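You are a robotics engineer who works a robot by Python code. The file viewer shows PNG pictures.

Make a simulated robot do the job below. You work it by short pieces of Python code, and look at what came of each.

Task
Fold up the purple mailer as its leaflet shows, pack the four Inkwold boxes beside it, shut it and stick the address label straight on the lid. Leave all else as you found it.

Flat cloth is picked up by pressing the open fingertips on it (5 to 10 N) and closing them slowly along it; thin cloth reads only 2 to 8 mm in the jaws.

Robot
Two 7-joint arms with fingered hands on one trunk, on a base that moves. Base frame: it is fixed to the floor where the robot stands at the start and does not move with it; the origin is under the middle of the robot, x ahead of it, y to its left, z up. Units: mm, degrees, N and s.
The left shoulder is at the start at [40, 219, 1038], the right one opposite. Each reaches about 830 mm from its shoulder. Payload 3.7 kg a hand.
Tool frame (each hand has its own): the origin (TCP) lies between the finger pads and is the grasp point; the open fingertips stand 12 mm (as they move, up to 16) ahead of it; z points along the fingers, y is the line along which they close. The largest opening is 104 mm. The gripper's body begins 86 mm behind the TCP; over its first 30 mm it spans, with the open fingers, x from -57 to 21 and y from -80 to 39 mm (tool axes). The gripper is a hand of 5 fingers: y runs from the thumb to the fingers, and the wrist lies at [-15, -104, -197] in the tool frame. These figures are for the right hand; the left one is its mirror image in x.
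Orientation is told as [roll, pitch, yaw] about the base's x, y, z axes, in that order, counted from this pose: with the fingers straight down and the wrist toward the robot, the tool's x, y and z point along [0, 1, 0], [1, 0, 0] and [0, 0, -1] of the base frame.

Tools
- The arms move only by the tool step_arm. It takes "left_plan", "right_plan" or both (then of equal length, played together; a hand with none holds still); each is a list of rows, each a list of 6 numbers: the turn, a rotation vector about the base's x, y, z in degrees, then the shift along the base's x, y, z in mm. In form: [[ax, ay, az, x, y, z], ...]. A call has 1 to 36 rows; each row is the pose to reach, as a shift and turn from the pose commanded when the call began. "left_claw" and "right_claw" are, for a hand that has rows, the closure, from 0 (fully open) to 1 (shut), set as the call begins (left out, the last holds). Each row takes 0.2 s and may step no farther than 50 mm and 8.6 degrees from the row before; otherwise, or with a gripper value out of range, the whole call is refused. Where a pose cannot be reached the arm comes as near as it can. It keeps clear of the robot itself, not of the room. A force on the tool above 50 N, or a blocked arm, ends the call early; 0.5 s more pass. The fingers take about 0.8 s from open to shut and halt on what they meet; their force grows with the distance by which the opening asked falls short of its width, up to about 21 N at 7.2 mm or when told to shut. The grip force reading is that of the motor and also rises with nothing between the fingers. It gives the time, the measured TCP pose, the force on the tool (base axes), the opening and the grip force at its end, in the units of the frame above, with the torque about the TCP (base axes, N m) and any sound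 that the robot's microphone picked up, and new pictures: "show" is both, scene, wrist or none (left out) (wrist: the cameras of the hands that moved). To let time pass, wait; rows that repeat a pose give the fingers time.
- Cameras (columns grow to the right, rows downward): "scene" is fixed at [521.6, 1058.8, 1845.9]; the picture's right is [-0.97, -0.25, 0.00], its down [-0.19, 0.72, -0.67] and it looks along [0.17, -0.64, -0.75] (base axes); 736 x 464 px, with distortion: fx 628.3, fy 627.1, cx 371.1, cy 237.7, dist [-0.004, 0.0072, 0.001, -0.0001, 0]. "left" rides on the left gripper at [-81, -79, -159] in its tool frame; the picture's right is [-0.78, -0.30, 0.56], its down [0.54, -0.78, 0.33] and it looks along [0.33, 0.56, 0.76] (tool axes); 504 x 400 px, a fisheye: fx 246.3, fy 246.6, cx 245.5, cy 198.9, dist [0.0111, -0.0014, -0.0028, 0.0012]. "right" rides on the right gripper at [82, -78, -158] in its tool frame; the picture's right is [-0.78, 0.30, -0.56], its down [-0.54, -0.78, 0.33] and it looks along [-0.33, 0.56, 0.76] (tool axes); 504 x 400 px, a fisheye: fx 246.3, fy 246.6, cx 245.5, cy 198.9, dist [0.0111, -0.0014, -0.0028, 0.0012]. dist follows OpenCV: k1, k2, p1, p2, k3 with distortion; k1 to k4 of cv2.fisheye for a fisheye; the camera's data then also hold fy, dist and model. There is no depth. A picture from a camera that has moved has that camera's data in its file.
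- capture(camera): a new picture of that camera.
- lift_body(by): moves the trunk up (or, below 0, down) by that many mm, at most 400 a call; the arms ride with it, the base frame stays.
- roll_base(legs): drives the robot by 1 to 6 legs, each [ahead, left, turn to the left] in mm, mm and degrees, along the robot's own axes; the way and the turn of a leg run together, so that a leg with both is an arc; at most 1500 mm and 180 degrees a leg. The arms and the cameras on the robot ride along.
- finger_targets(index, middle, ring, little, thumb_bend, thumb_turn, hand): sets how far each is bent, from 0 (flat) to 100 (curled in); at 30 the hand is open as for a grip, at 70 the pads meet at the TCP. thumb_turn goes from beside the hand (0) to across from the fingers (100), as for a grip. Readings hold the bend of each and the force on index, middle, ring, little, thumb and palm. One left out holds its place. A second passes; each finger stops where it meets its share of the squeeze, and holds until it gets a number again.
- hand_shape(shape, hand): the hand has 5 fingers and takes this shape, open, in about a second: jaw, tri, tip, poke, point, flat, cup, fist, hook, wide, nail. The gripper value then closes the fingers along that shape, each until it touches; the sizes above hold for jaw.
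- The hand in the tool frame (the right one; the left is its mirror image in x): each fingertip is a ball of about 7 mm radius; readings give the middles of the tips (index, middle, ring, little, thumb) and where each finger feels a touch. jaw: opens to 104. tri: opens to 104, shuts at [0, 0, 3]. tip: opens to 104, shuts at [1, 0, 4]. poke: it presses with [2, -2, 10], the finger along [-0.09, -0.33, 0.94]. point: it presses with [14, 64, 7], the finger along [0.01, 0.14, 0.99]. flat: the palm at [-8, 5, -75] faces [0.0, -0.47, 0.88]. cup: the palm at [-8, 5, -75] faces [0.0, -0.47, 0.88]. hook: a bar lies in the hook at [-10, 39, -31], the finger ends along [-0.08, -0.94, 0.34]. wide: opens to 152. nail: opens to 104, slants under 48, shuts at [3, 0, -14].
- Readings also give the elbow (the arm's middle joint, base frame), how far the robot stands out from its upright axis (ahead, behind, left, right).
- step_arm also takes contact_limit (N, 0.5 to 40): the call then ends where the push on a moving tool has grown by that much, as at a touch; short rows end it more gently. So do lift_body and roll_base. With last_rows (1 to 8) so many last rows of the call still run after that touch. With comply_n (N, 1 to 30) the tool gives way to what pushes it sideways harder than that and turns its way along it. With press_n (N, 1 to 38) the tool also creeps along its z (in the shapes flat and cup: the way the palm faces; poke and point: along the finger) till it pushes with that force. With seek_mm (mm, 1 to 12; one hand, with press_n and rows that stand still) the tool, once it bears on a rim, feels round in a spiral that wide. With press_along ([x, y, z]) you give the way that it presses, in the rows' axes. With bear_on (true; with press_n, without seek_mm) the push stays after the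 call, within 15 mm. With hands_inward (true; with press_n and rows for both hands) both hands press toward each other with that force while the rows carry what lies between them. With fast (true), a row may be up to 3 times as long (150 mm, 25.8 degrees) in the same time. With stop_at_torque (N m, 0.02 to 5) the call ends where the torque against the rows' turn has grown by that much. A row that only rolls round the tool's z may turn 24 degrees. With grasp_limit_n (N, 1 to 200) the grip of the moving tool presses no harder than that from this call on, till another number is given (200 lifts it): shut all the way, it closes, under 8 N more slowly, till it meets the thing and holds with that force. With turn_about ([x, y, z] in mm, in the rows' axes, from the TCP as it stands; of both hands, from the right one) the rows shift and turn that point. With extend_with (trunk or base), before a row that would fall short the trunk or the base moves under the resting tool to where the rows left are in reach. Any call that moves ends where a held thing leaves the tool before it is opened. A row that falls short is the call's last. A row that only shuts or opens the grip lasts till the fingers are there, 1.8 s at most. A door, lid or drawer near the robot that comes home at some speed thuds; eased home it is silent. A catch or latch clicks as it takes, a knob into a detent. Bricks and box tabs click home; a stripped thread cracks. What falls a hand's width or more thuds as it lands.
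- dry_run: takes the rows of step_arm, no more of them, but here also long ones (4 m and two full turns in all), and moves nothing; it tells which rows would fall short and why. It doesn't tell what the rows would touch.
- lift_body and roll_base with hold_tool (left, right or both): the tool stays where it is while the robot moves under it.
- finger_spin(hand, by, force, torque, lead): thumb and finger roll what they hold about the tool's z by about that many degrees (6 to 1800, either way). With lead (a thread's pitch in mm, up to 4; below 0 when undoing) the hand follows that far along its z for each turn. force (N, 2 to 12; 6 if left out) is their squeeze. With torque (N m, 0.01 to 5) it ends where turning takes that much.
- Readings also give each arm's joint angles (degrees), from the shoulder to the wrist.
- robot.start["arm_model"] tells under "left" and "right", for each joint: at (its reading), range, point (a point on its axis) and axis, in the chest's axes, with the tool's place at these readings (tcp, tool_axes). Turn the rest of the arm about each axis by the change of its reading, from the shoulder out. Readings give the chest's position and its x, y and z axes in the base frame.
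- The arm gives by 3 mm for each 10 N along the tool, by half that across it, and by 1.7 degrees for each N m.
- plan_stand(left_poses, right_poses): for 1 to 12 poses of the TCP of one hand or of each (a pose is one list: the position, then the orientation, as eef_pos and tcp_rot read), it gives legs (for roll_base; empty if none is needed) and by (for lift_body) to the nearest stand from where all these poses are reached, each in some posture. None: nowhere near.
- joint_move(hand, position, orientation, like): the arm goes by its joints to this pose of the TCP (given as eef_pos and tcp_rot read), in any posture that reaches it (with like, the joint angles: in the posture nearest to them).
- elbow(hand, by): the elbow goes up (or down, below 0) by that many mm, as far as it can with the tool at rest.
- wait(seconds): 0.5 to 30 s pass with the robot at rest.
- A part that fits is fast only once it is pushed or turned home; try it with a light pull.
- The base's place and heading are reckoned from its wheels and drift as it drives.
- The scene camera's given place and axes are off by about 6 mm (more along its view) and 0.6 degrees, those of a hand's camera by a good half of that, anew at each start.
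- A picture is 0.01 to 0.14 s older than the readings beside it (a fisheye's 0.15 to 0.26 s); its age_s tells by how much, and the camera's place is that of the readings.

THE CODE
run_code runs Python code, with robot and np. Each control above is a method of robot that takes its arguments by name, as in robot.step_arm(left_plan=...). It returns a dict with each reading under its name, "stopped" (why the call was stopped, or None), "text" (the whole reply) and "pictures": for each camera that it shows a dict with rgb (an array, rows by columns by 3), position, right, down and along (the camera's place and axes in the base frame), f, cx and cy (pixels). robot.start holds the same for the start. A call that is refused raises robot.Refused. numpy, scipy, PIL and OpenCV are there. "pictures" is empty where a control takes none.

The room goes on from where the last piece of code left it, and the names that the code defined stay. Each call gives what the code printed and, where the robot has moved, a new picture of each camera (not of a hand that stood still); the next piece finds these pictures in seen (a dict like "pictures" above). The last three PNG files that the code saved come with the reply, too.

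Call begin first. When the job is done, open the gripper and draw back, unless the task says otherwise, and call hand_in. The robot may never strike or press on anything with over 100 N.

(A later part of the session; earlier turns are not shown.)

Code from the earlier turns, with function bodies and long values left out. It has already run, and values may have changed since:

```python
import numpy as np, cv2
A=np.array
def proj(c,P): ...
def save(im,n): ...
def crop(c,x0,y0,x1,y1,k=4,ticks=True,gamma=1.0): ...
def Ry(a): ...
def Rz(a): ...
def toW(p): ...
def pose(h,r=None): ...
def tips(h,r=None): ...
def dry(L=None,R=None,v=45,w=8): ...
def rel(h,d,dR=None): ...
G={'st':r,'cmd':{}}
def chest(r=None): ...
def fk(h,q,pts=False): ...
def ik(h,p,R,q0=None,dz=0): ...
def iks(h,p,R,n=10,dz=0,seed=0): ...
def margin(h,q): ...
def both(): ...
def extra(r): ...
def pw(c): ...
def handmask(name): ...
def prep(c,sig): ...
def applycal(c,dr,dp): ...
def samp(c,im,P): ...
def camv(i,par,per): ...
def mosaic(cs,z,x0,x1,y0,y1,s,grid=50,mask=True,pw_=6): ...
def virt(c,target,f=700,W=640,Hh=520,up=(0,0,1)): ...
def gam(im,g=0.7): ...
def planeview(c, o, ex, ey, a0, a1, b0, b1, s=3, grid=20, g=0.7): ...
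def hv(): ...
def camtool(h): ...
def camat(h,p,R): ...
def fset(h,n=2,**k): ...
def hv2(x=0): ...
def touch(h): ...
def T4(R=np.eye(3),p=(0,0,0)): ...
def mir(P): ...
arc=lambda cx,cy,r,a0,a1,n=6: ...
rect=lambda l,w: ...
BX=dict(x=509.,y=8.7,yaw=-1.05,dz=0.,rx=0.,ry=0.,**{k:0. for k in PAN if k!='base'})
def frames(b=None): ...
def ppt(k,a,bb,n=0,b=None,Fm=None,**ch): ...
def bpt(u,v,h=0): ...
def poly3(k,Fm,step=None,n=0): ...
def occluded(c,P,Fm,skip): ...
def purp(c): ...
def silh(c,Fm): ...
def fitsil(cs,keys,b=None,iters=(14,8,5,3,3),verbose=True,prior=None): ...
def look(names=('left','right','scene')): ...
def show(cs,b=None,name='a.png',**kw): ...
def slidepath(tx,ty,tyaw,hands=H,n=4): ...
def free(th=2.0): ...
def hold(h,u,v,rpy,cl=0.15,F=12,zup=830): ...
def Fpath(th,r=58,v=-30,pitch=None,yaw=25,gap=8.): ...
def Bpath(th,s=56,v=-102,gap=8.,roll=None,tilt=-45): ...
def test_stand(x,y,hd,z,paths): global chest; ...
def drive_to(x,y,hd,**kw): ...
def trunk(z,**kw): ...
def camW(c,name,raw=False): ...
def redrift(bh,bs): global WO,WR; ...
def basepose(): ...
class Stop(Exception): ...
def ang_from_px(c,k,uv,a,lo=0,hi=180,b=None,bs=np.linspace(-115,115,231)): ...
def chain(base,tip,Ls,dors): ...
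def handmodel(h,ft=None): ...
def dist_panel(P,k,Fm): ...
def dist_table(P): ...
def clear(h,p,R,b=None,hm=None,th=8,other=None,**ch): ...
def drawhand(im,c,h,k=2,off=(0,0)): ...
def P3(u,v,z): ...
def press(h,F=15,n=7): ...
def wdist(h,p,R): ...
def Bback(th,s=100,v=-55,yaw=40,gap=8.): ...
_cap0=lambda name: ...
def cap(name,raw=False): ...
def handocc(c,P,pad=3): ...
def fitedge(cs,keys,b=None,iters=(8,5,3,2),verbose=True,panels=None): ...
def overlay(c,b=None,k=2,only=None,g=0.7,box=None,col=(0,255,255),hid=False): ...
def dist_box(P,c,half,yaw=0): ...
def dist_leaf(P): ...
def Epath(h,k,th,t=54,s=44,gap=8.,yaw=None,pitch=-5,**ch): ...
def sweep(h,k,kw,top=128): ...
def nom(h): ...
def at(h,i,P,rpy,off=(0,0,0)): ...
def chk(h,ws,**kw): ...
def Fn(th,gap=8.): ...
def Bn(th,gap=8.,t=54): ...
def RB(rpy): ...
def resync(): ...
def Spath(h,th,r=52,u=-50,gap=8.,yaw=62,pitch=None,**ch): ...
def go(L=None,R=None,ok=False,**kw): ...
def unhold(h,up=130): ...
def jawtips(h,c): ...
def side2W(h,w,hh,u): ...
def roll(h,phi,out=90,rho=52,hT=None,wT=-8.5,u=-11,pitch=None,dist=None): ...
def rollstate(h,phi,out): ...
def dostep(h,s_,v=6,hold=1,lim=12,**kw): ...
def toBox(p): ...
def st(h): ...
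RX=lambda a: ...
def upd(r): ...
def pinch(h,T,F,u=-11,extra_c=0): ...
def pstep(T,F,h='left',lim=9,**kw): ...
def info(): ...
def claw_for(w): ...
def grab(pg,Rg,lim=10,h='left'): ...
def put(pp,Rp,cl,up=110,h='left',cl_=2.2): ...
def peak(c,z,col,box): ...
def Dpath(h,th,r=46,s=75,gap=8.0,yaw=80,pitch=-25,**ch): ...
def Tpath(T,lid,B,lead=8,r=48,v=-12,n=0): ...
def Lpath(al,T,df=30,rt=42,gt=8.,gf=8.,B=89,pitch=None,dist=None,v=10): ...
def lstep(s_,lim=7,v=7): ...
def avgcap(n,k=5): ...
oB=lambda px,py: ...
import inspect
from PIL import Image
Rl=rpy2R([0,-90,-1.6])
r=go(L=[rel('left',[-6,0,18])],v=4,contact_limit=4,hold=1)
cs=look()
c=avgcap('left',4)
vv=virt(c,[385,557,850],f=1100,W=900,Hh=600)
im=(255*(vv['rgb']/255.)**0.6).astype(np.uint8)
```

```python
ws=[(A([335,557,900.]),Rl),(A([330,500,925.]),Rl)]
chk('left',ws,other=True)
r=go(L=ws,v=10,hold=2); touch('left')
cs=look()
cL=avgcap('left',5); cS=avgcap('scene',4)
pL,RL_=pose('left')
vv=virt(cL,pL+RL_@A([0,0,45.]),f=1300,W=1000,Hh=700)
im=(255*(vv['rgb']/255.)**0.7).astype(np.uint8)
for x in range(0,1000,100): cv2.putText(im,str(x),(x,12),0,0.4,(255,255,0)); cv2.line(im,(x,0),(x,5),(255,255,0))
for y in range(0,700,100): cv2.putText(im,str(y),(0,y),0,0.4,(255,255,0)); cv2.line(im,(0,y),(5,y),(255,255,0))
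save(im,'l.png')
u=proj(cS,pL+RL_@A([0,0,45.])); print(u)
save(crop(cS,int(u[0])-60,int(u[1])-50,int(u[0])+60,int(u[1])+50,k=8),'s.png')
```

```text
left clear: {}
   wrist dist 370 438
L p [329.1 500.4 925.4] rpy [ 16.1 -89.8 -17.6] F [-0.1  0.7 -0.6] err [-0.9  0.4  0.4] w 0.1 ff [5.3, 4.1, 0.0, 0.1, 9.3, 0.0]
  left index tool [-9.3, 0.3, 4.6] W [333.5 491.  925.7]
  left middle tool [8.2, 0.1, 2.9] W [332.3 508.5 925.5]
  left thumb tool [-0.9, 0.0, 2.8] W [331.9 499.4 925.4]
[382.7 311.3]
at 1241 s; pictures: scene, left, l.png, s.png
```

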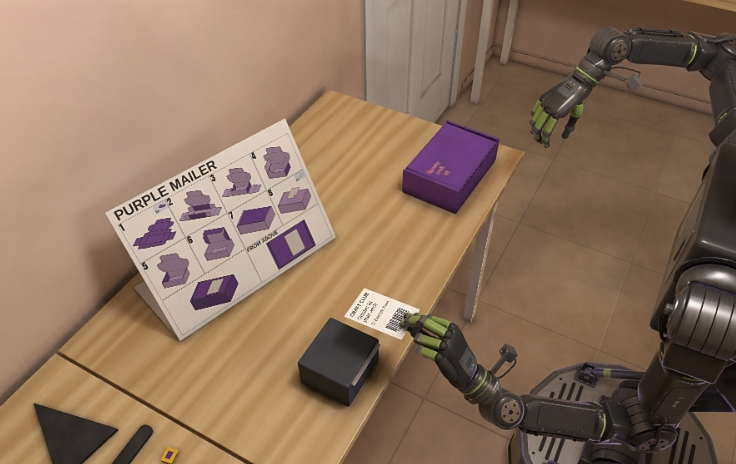

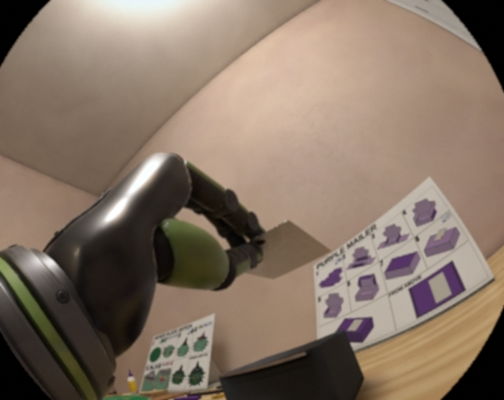

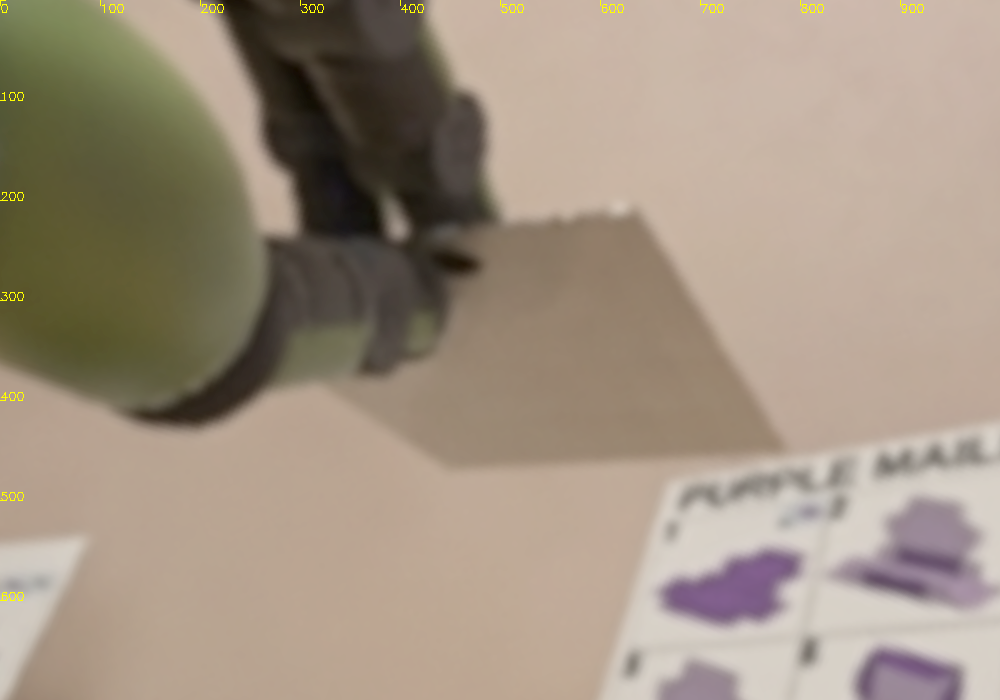

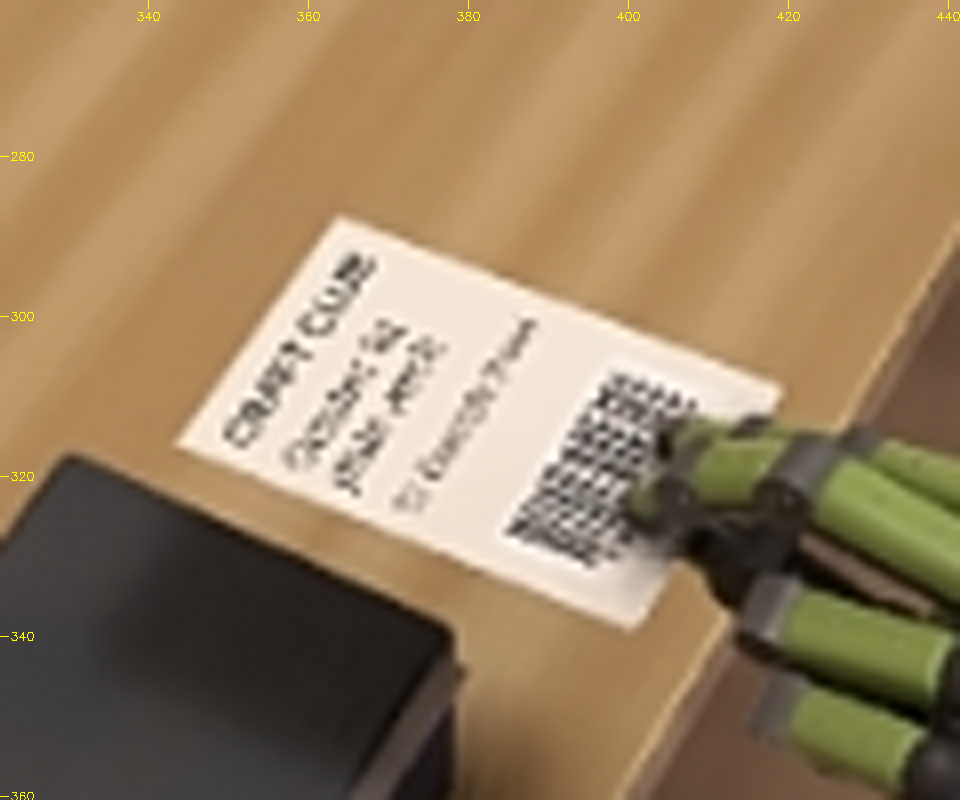

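```python
from scipy.optimize import least_squares
from scipy.spatial.transform import Rotation as Rot
x0,y0=int(u[0])-60,int(u[1])-50
sp=lambda X,Y:A([x0+X/8-0.5,y0+Y/8-0.5])
# label frame: a along length (far +), b to the left, n up ; corners
def lcorn(L=115,Wd=76): return dict(fl=A([L/2,Wd/2,0]),fr=A([L/2,-Wd/2,0]),nr=A([-L/2,-Wd/2,0]),nl=A([-L/2,Wd/2,0]))
obs=[(vv,'nr',(637,207),0.25),(vv,'fr',(790,452),0.25),(vv,'fl',(449,469),0.25),
     (cS,'fl',sp(173,444),2),(cS,'fr',sp(339,212),2),(cS,'nr',sp(784,385),2),(cS,'nl',sp(634,630),2)]
def res(p,free=False,off=False):
    Rw=Rot.from_rotvec(np.radians(p[3:6])).as_matrix(); C=lcorn(*(p[6:8] if free else (115,76)))
    o=[]
    for c,k,uv,w in obs:
        e=(proj(c,p[:3]+Rw@C[k])-A(uv))
        if off and c is cS: e=e+p[8:10]
        o+=list(e*w)
    # the plane runs through the pinch
    o.append(((pL+RL_@A([0,0,3.]))-p[:3])@Rw[:,2]*1.0)
    if not free: o+=list(p[6:8]-[115,76])
    o+=list(p[8:10]*0.2)
    return A(o)
for fr_,of_ in ((False,False),(True,False),(False,True),(True,True)):
    s=least_squares(res,[380,500,925,0,0,0,115,76,0,0],args=(fr_,of_)); p=s.x
    Rw=Rot.from_rotvec(np.radians(p[3:6])).as_matrix()
    print(np.round(p,2),'rms',round(np.sqrt(np.mean(s.fun**2)),2),' in tool',np.round(RL_.T@(p[:3]-pL),1), np.round(RL_.T@Rw[:,0],3),np.round(RL_.T@Rw[:,2],3))
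    if (fr_,of_)==(False,True): LABp=RL_.T@(p[:3]-pL); LABR=RL_.T@Rw
print(LABp,LABR)
```

```text
[376.8 498.2 921.2   2.1   2.4  -0.6 115.   76.    0.    0. ] rms 1.04  in tool [-1.  -4.1 47.7] [ 0. -0.  1.] [-0.  1.  0.]
[376.8 498.3 921.3   2.5   2.5  -0.6 115.5  76.8   0.    0. ] rms 1.07  in tool [-0.8 -4.  47.7] [ 0. -0.  1.] [-0.  1.  0.]
[381.8 498.8 923.    1.9   2.6  -0.6 115.   76.    2.5   2. ] rms 0.51  in tool [-0.2 -2.2 52.7] [ 0. -0.  1.] [-0.  1.  0.]
[382.4 499.1 923.2   2.    2.6  -0.6 115.9  76.6   2.9   2. ] rms 0.48  in tool [ 0.1 -2.  53.3] [ 0. -0.  1.] [-0.  1.  0.]
[-0.2 -2.2 52.7] [[ 0.  1. -0.]
 [-0.  0.  1.]
 [ 1. -0.  0.]]
at 1241 s; pictures: none, as the robot has not moved
```

```python
np.set_printoptions(precision=2,suppress=True)
print(LABp,LABR)
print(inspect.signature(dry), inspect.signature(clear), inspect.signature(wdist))
for j in robot.start['arm_model']['left']['joints'] if 'joints' in robot.start['arm_model']['left'] else []: print(j['range'])
print(robot.start['arm_model']['left'].keys() if isinstance(robot.start['arm_model']['left'],dict) else type(robot.start['arm_model']['left']))
print(G['st']['left_joint angles'],G['st']['right_joint angles'],G['st']['trunk travel left (down, up)'],G['st']['chest position'])
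bx,by,bh=basepose()
def equiv(p,R,b):
    Rr=Rz(bh-b[2]); return A([bx,by,0])+Rr@(A(p,float)-[b[0],b[1],0]),Rr@R
tl=(P3(-53,-20,858),RB([0,-78,0])); tr_=(P3(47,-20,845),RB([0,0,75]))
for b in [(-60,-76,0),(-60,-150,0),(-40,-200,0)]:
    print('base',b)
    wl=equiv(*tl,b); wr=equiv(*tr_,b)
    print(np.round(wl[0]),np.round(wr[0]),wdist('left',*wl),wdist('right',*wr))
    try: print(dry(L=[(wl[0]+[0,0,60],wl[1]),wl]))
    except Exception as e: print('ERR',e)
    try: print(dry(R=[(wr[0]+[0,0,80],wr[1]),wr]))
    except Exception as e: print('ERR',e)
```

```text
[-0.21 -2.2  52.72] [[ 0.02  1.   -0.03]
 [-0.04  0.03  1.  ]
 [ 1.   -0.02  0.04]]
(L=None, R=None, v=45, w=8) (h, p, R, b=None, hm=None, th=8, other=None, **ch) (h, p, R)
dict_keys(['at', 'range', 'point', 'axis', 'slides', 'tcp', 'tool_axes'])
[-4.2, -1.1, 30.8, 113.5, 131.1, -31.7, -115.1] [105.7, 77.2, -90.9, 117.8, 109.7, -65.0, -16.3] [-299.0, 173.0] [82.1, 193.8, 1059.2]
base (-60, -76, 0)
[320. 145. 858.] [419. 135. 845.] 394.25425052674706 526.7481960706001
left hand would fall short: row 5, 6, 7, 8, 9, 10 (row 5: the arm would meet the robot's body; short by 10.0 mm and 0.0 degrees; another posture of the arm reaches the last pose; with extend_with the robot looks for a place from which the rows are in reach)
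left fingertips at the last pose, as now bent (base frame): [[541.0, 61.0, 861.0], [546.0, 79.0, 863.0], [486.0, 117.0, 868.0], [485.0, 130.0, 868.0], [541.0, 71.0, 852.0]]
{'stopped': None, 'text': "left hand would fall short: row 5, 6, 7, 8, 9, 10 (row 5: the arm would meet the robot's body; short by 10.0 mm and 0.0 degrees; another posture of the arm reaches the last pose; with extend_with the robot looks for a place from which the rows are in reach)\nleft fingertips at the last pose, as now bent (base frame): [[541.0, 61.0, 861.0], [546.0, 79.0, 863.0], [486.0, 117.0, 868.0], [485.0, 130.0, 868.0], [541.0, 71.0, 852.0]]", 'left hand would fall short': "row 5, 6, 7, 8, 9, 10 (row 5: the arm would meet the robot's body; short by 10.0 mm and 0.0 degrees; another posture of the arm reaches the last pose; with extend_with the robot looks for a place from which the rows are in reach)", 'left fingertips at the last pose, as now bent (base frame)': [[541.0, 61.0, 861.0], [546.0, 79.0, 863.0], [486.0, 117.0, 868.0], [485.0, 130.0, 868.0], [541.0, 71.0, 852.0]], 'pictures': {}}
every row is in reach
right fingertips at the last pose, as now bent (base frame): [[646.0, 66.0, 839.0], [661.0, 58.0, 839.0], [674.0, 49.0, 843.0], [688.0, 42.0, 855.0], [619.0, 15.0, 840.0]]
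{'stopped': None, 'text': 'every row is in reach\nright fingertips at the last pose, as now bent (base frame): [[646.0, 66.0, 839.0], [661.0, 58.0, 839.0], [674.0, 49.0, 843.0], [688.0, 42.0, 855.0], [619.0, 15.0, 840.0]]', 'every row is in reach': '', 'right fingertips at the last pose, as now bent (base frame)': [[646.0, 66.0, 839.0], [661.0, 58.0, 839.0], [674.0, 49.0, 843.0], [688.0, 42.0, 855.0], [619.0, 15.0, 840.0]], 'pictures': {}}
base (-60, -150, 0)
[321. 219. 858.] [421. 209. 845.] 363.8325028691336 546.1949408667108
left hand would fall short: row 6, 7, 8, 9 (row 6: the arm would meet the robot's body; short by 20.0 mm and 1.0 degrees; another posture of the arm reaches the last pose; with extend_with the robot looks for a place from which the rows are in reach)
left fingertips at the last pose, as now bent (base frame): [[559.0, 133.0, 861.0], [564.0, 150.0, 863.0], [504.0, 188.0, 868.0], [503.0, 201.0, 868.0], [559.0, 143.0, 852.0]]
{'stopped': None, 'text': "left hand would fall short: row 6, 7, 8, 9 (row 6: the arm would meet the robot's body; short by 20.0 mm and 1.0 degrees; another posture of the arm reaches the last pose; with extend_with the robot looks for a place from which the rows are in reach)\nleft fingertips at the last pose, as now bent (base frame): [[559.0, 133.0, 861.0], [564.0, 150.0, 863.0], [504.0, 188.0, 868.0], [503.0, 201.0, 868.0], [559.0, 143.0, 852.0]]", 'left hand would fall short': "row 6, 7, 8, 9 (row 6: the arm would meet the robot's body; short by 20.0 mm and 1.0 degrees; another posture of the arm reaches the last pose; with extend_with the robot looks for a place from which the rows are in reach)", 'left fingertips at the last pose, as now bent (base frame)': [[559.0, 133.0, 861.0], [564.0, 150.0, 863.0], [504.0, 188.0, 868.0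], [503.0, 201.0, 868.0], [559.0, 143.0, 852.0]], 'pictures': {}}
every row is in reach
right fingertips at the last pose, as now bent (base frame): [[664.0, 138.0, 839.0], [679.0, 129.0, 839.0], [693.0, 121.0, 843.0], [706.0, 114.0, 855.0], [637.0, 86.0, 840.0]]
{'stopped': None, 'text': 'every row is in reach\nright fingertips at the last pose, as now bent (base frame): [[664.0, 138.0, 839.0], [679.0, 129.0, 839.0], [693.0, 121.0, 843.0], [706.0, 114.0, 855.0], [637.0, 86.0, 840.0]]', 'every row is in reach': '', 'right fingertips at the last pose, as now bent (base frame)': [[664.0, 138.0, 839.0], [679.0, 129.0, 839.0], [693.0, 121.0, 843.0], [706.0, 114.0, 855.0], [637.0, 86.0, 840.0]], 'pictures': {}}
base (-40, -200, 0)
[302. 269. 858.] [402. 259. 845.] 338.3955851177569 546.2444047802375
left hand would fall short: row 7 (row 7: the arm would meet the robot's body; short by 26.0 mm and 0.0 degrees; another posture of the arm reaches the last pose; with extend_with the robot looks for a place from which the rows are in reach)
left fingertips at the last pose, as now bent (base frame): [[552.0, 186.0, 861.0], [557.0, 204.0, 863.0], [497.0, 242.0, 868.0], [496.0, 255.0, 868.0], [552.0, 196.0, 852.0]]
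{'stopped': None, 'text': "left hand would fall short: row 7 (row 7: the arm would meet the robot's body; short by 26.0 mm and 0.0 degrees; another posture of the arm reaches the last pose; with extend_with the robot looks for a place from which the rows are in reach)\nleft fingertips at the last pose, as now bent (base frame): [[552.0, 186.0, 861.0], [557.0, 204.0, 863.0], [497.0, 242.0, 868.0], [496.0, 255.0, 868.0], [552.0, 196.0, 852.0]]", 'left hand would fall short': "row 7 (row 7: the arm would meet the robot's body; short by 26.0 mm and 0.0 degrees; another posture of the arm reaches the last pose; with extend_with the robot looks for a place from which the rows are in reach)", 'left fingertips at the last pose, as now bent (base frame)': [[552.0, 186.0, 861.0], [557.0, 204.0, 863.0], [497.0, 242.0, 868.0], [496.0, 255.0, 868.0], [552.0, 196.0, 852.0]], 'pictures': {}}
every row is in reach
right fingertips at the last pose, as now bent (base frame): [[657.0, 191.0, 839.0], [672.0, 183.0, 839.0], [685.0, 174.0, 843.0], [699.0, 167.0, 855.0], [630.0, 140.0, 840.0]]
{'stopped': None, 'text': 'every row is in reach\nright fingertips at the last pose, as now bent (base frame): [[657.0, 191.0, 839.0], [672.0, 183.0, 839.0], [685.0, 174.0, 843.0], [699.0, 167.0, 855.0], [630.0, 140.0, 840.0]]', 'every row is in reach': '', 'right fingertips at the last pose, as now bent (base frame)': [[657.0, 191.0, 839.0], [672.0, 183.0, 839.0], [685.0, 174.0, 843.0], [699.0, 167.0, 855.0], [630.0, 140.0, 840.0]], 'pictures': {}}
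at 1241 s; pictures: scene
```

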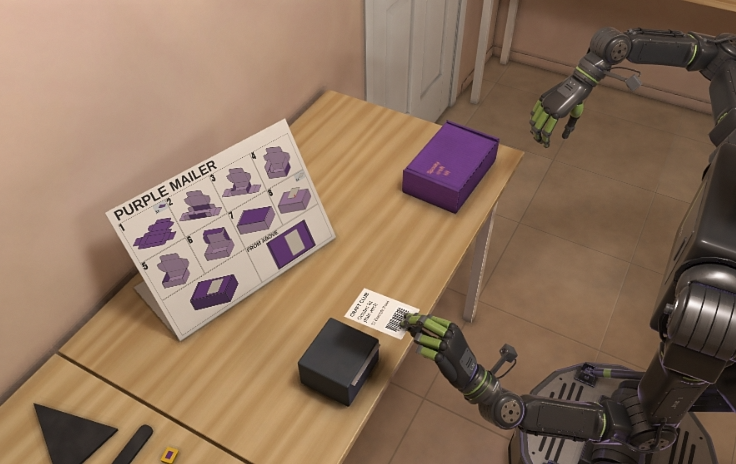

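```python
import io,contextlib
def qdry(**k):
    with contextlib.redirect_stdout(io.StringIO()): r=dry(**k)
    return r['text'].split('\n')[0][:150]
print(robot.start['arm_model']['left']['range'])
print('elbow W',toW(A(G['st']['left_elbow'])) if 'toW' in globals() else None)
for b in [(-80,-260,0),(-100,-320,0),(-80,-220,15),(-80,-280,15),(-100,-300,20),(-110,-260,20),(-100,-330,25)]:
    wl=equiv(*tl,b); wr=equiv(*tr_,b)
    print('base',b,np.round(wl[0]),np.round(wr[0]),round(wdist('left',*wl)),round(wdist('right',*wr)))
    print('   L',qdry(L=[(wl[0]+[0,0,60],wl[1]),wl,(wl[0]+[-45,0,0],wl[1]),(wl[0]+[-80,20,30],wl[1])]))
    print('   R',qdry(R=[(wr[0]+[0,0,80],wr[1]),wr]))
```

```text
[[-66.0, 170.0], [-23.0, 147.0], [-147.0, 147.0], [2.0, 144.0], [-164.0, 164.0], [-115.0, 115.0], [-172.0, 172.0]]
elbow W [-117.96  383.19  743.8 ]
base (-80, -260, 0) [344. 328. 858.] [443. 319. 845.] 357 609
   L every row is in reach
   R every row is in reach
base (-100, -320, 0) [365. 388. 858.] [465. 378. 845.] 374 656
   L every row is in reach
   R right hand would fall short: row 11, 12, 13, 14 (row 11: joint 2 at its end (1 is at the shoulder); short by 9.0 mm and 0.0 degrees; no clear posture 
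base (-80, -220, 15) [357. 155. 858.] [451. 120. 845.] 400 531
   L left hand would fall short: row 10 (row 10: the arm would meet the robot's body; short by 26.0 mm and 0.0 degrees; another posture of the arm reaches 
   R every row is in reach
base (-80, -280, 15) [374. 213. 858.] [468. 178. 845.] 397 560
   L every row is in reach
   R every row is in reach
base (-100, -300, 20) [402. 178. 858.] [492. 135. 845.] 428 567
   L every row is in reach
   R every row is in reach
base (-110, -260, 20) [396. 137. 858.] [487.  94. 845.] 435 556
   L every row is in reach
   R every row is in reach
base (-100, -330, 25) [414. 156. 858.] [500. 106. 845.] 446 564
   L every row is in reach
   R every row is in reach
at 1241 s; pictures: scene
```

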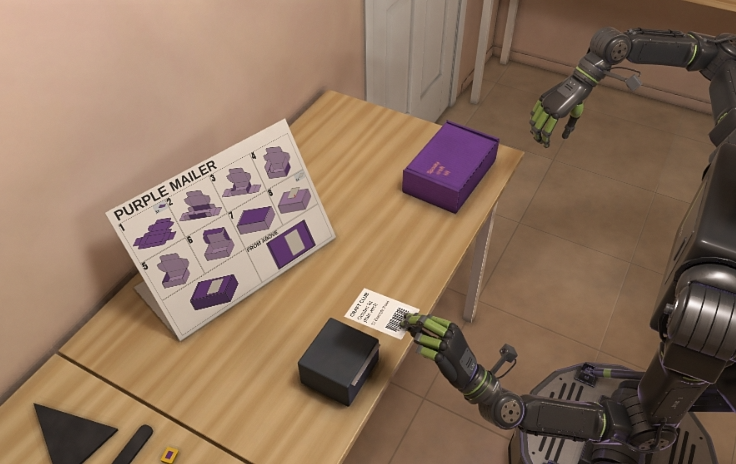

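```python
c=cap('scene'); im=cv2.resize(c['rgb'],None,fx=2,fy=2,interpolation=cv2.INTER_CUBIC)
for (cx_,cy_),col in (((-85,-290),(0,255,255)),((bx,by),(255,255,0))):
    for a in np.radians(np.arange(0,360,6)):
        u=proj(c,A([cx_+290*np.cos(a),cy_+290*np.sin(a),0.]))*2; cv2.circle(im,(int(u[0]),int(u[1])),2,col,-1)
save(im,'s.png'); print(G['st']['stands out'])
```

```text
[490.0, 400.0, 420.0, 591.0]
at 1241 s; pictures: s.png
```

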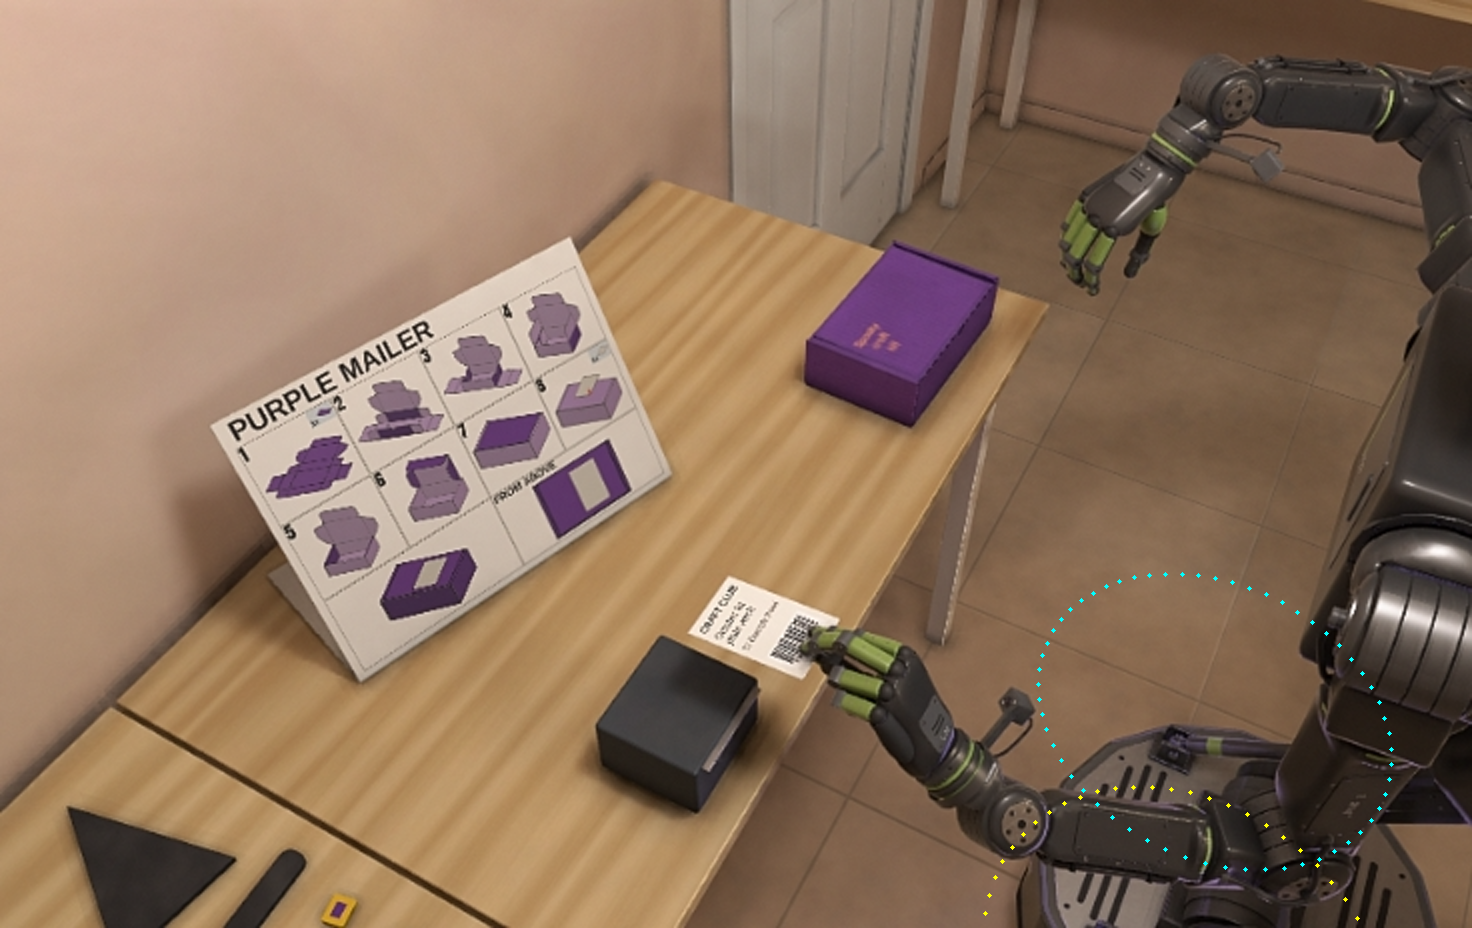

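```python
drive_to(-85,-290,15)
touch('left'); print(pose('left')[0],pose('right')[0], G['st']['left_gripper_width'])
```

```text
base [ -89.9 -296.    14.1]
  left index tool [-9.3, -1.2, 4.3] W [295.23 153.09 923.37]
  left middle tool [8.0, -0.6, 2.6] W [289.38 169.45 924.01]
  left thumb tool [-0.8, -2.2, 3.7] W [292.58 161.19 922.39]
[288.81 161.06 924.6 ] [ 362.75 -443.47  947.5 ] 0.1
at 1245 s; pictures: scene, right, left
```

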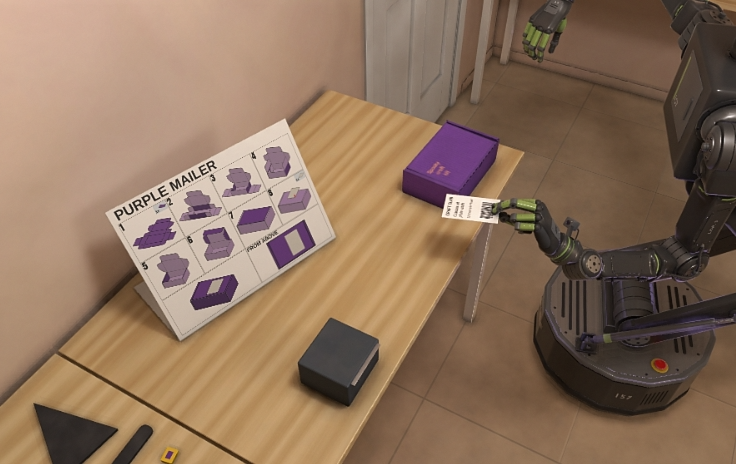

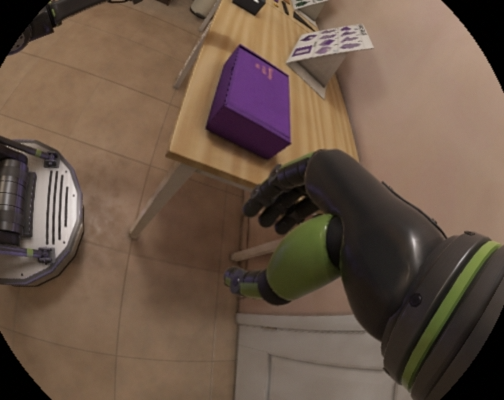

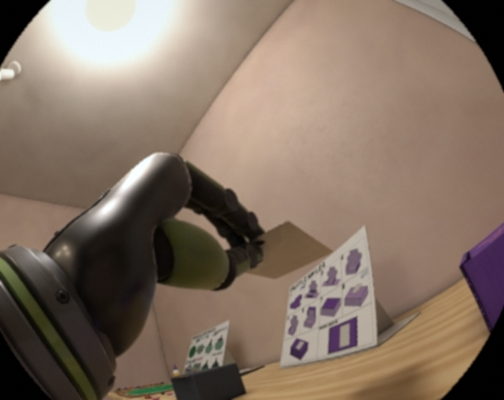

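```python
ws=[(A([440,-300,960.]),RB([0,0,75])),(P3(75,-90,925),RB([0,0,80]))]
chk('right',ws,other=True)
print(qdry(R=ws))
go(R=ws,v=30,hold=2)
wl=[(P3(-150,150,915),RB([0,-82,0]))]
chk('left',wl,other=True); print(qdry(L=wl))
go(L=wl,v=15,w=3,hold=2)
cs=look()
cs[1]=avgcap('right',4); cs[0]=avgcap('left',4)
print(BX)
b=fitedge(cs[:2],['x','y','yaw'],iters=(14,10,8,5,3,2)); print(b)
```

```text
right clear: {'LEAF~little3': -7.0, 'LEAF~ring3': -4.0, 'LEAF~little2': -3.0}
   wrist dist 358 572
every row is in reach
R p [ 537.02 -166.57  924.9 ] rpy [ 0.3  -0.2  76.08] F [ 0.16 -0.27  0.6 ] err [-0.08  1.18 -0.1 ] w 42.1 ff [0.0, 0.1, 0.0, 0.0, 0.0, 0.0]
left clear: {}
   wrist dist 365 367
every row is in reach
L p [327.86  87.76 915.8 ] rpy [ -0.4  -82.1   -3.82] F [-0.34  1.05 -1.1 ] err [-2.05 -0.03  0.8 ] w 0.1 ff [5.5, 4.0, 0.0, 0.1, 9.4, 0.1]
{'x': 468.75658718063596, 'y': -72.59591452425616, 'yaw': -4.118720575233735, 'dz': 0, 'rx': 0, 'ry': 0, 'F': 90.00602417853324, 'B': 91.86003434931696, 'FL': 92.6, 'FR': 94.79088602045012, 'BL': 95.4, 'BR': 94.71114356789705, 'lid': 89.43996565068305, 'DL': 89, 'DR': 87, 'T': 90, 'L': 89.5, 'R': 89, 'Lb': 90, 'Rb': 90, 'Li': 90, 'Ri': 90}
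efit x=470.6(0.2) y=-76.3(0.1) yaw=-5.5(0.1) med 0.54 n 467
{'x': 470.60257989638933, 'y': -76.28766640099332, 'yaw': -5.454286475727779, 'dz': 0, 'rx': 0, 'ry': 0, 'F': 90.00602417853324, 'B': 91.86003434931696, 'FL': 92.6, 'FR': 94.79088602045012, 'BL': 95.4, 'BR': 94.71114356789705, 'lid': 89.43996565068305, 'DL': 89, 'DR': 87, 'T': 90, 'L': 89.5, 'R': 89, 'Lb': 90, 'Rb': 90, 'Li': 90, 'Ri': 90}
at 1250 s; pictures: scene, right, left
```

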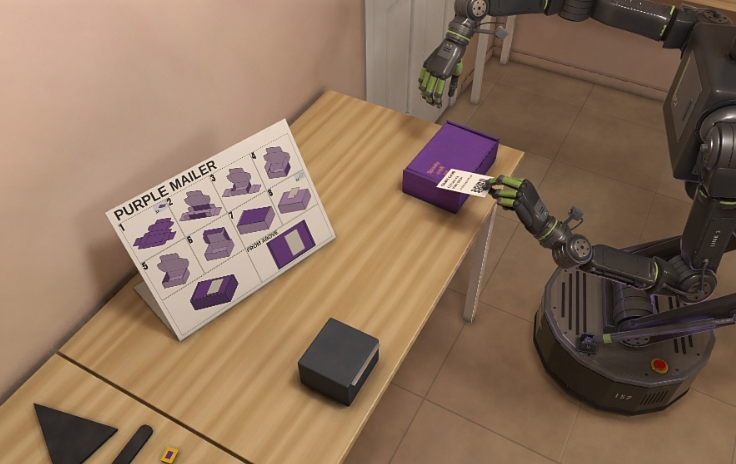

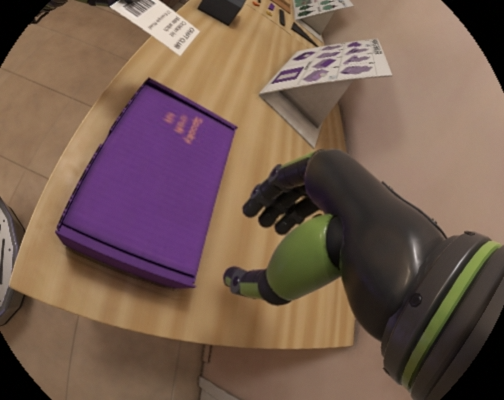

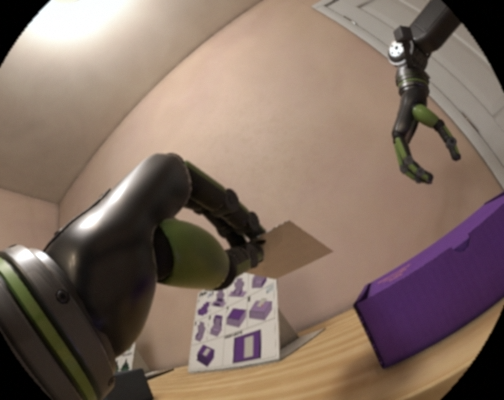

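```python
BX.update(b)
def lidz(u): return 833.5+1.5*u/72.
def lidview(c,s=3.5,z=None,U=105,V=140,gam=0.7,marks=True):
    # picture: far (+u) up, left (+v) left
    us=U-np.arange(int(2*U*s))/s; vs=V-np.arange(int(2*V*s))/s
    Vv,Uu=np.meshgrid(vs,us)
    Rb=Rz(BX['yaw']); P=np.stack([Uu,Vv,0*Uu],-1)@Rb.T+[BX['x'],BX['y'],0]
    P[...,2]=lidz(Uu) if z is None else z
    uv=proj(c,P).astype(np.float32)
    im=cv2.remap(np.ascontiguousarray(c['rgb']),uv[...,0],uv[...,1],cv2.INTER_CUBIC)
    im=(255*(im/255.)**gam).astype(np.uint8)
    px=lambda u,v:(int(round((V-v)*s)),int(round((U-u)*s)))
    if marks:
        for u,v in [(74.7,116),(74.7,-116),(-74.7,116),(-74.7,-116)]: cv2.drawMarker(im,px(u,v),(0,255,255),cv2.MARKER_CROSS,14,1)
        for u,v in [(57.5,18),(57.5,-58),(-57.5,18),(-57.5,-58)]: cv2.drawMarker(im,px(u,v),(0,255,0),cv2.MARKER_CROSS,14,1)
    return im
save(lidview(cs[1]),'r.png')
o=overlay(cs[1],k=2); save(o,'o.png')
o=overlay(cs[0],k=2); save(o,'o2.png')
```

```text
at 1250 s; pictures: r.png, o.png, o2.png
```

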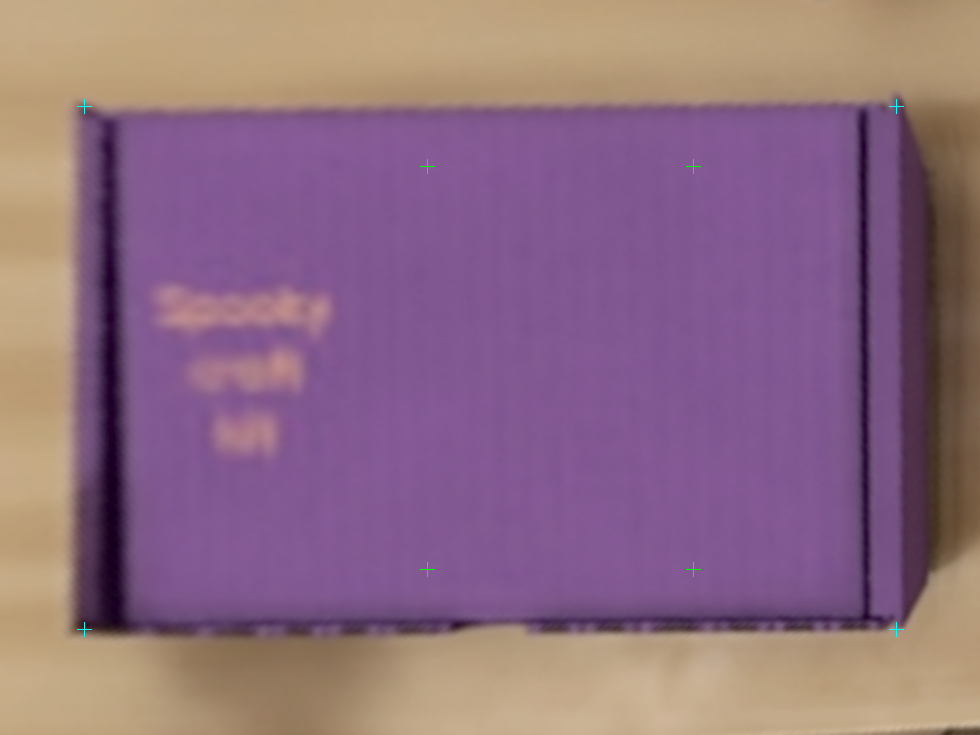

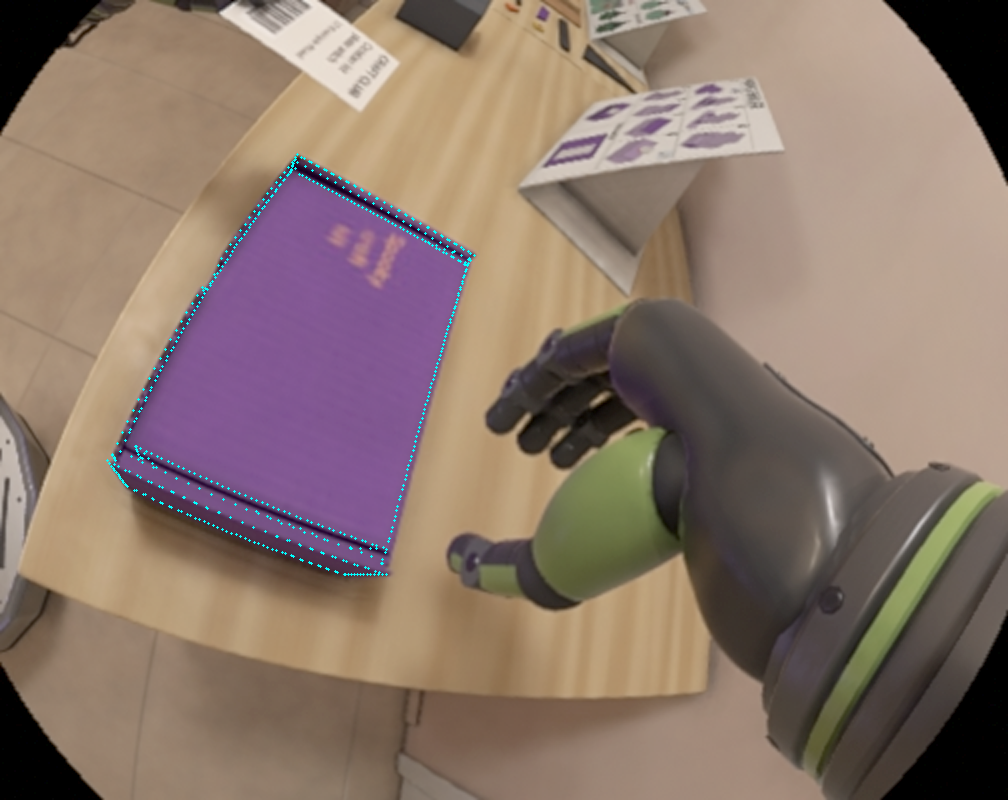

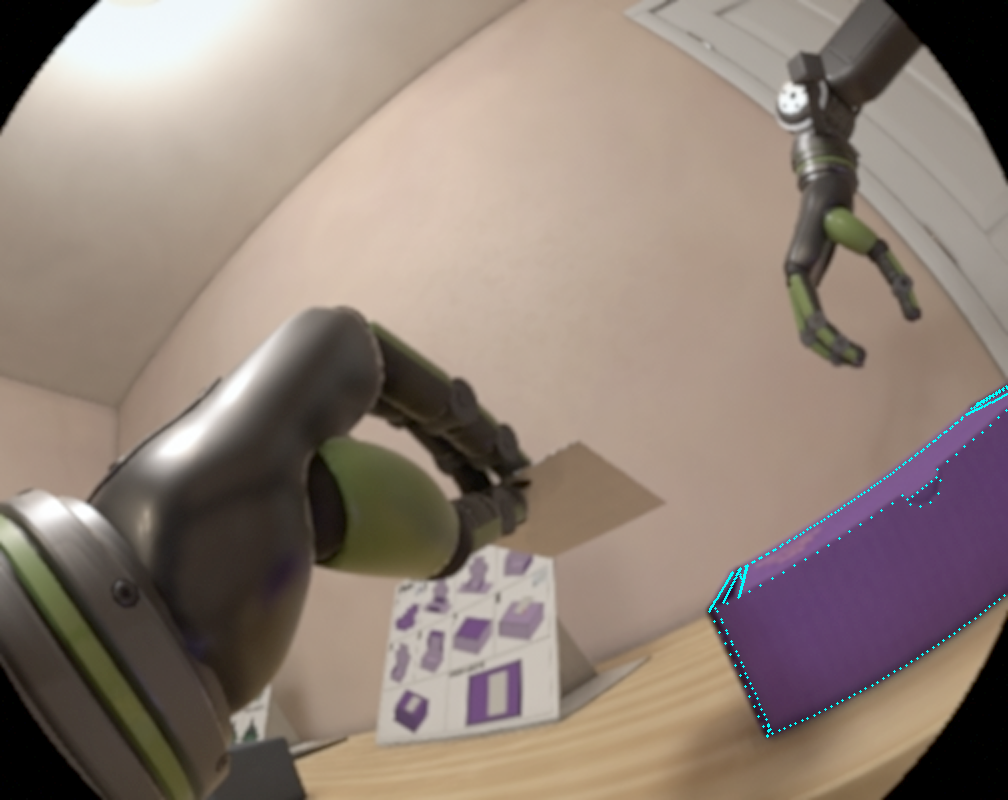

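```python
BX['yaw']=-5.15
def Ry(a): return Rot.from_euler('y',a,degrees=True).as_matrix()
def labpose(h,tilt=13,du=0,dv=0,dyaw=0,roll=0):
    Rlab=Rz(BX['yaw']+dyaw)@Ry(tilt)@Rot.from_euler('x',roll,degrees=True).as_matrix()
    far=P3(57.5+du,-20+dv,lidz(57.5)+h); pc=far-Rlab[:,0]*57.5
    Rt=Rlab@LABR.T
    return (pc-Rt@LABp,Rt)
w=labpose(25); print(w)
ws=[(w[0]+[-40,60,25],w[1]),w]
try: chk('left',ws,other=True)
except Exception as e: print(e)
print(qdry(L=ws+[labpose(0)]))
go(L=ws,v=15,w=3,hold=2); touch('left')
cs=look(); cs[1]=avgcap('right',4); cs[0]=avgcap('left',4)
save(lidview(cs[1]),'r.png')
Image.fromarray(cs[0]['rgb']).resize((1008,800),Image.BICUBIC).save('l.png')
Image.fromarray(cs[1]['rgb']).resize((1008,800),Image.BICUBIC).save('o.png')
```

```text
(array([419.17, -90.63, 884.47]), array([[ 0.1 ,  0.19,  0.98],
       [ 0.99,  0.01, -0.1 ],
       [-0.03,  0.98, -0.18]]))
left clear: {}
   wrist dist 355 395
every row is in reach
L p [418.22 -91.02 885.3 ] rpy [ -9.5  -79.3    3.48] F [-0.39 -0.09  0.3 ] err [-0.95 -0.39  0.83] w 0.1 ff [5.1, 3.7, 0.0, 0.0, 8.8, 0.0]
  left index tool [-7.0, -0.4, 3.5] W [420.85 -98.35 884.48]
  left middle tool [7.7, 0.4, 2.3] W [421.33 -83.6  885.04]
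  left thumb tool [-0.6, 0.1, 3.4] W [421.5  -91.97 884.79]
at 1254 s; pictures: scene, left, r.png, l.png, o.png
```

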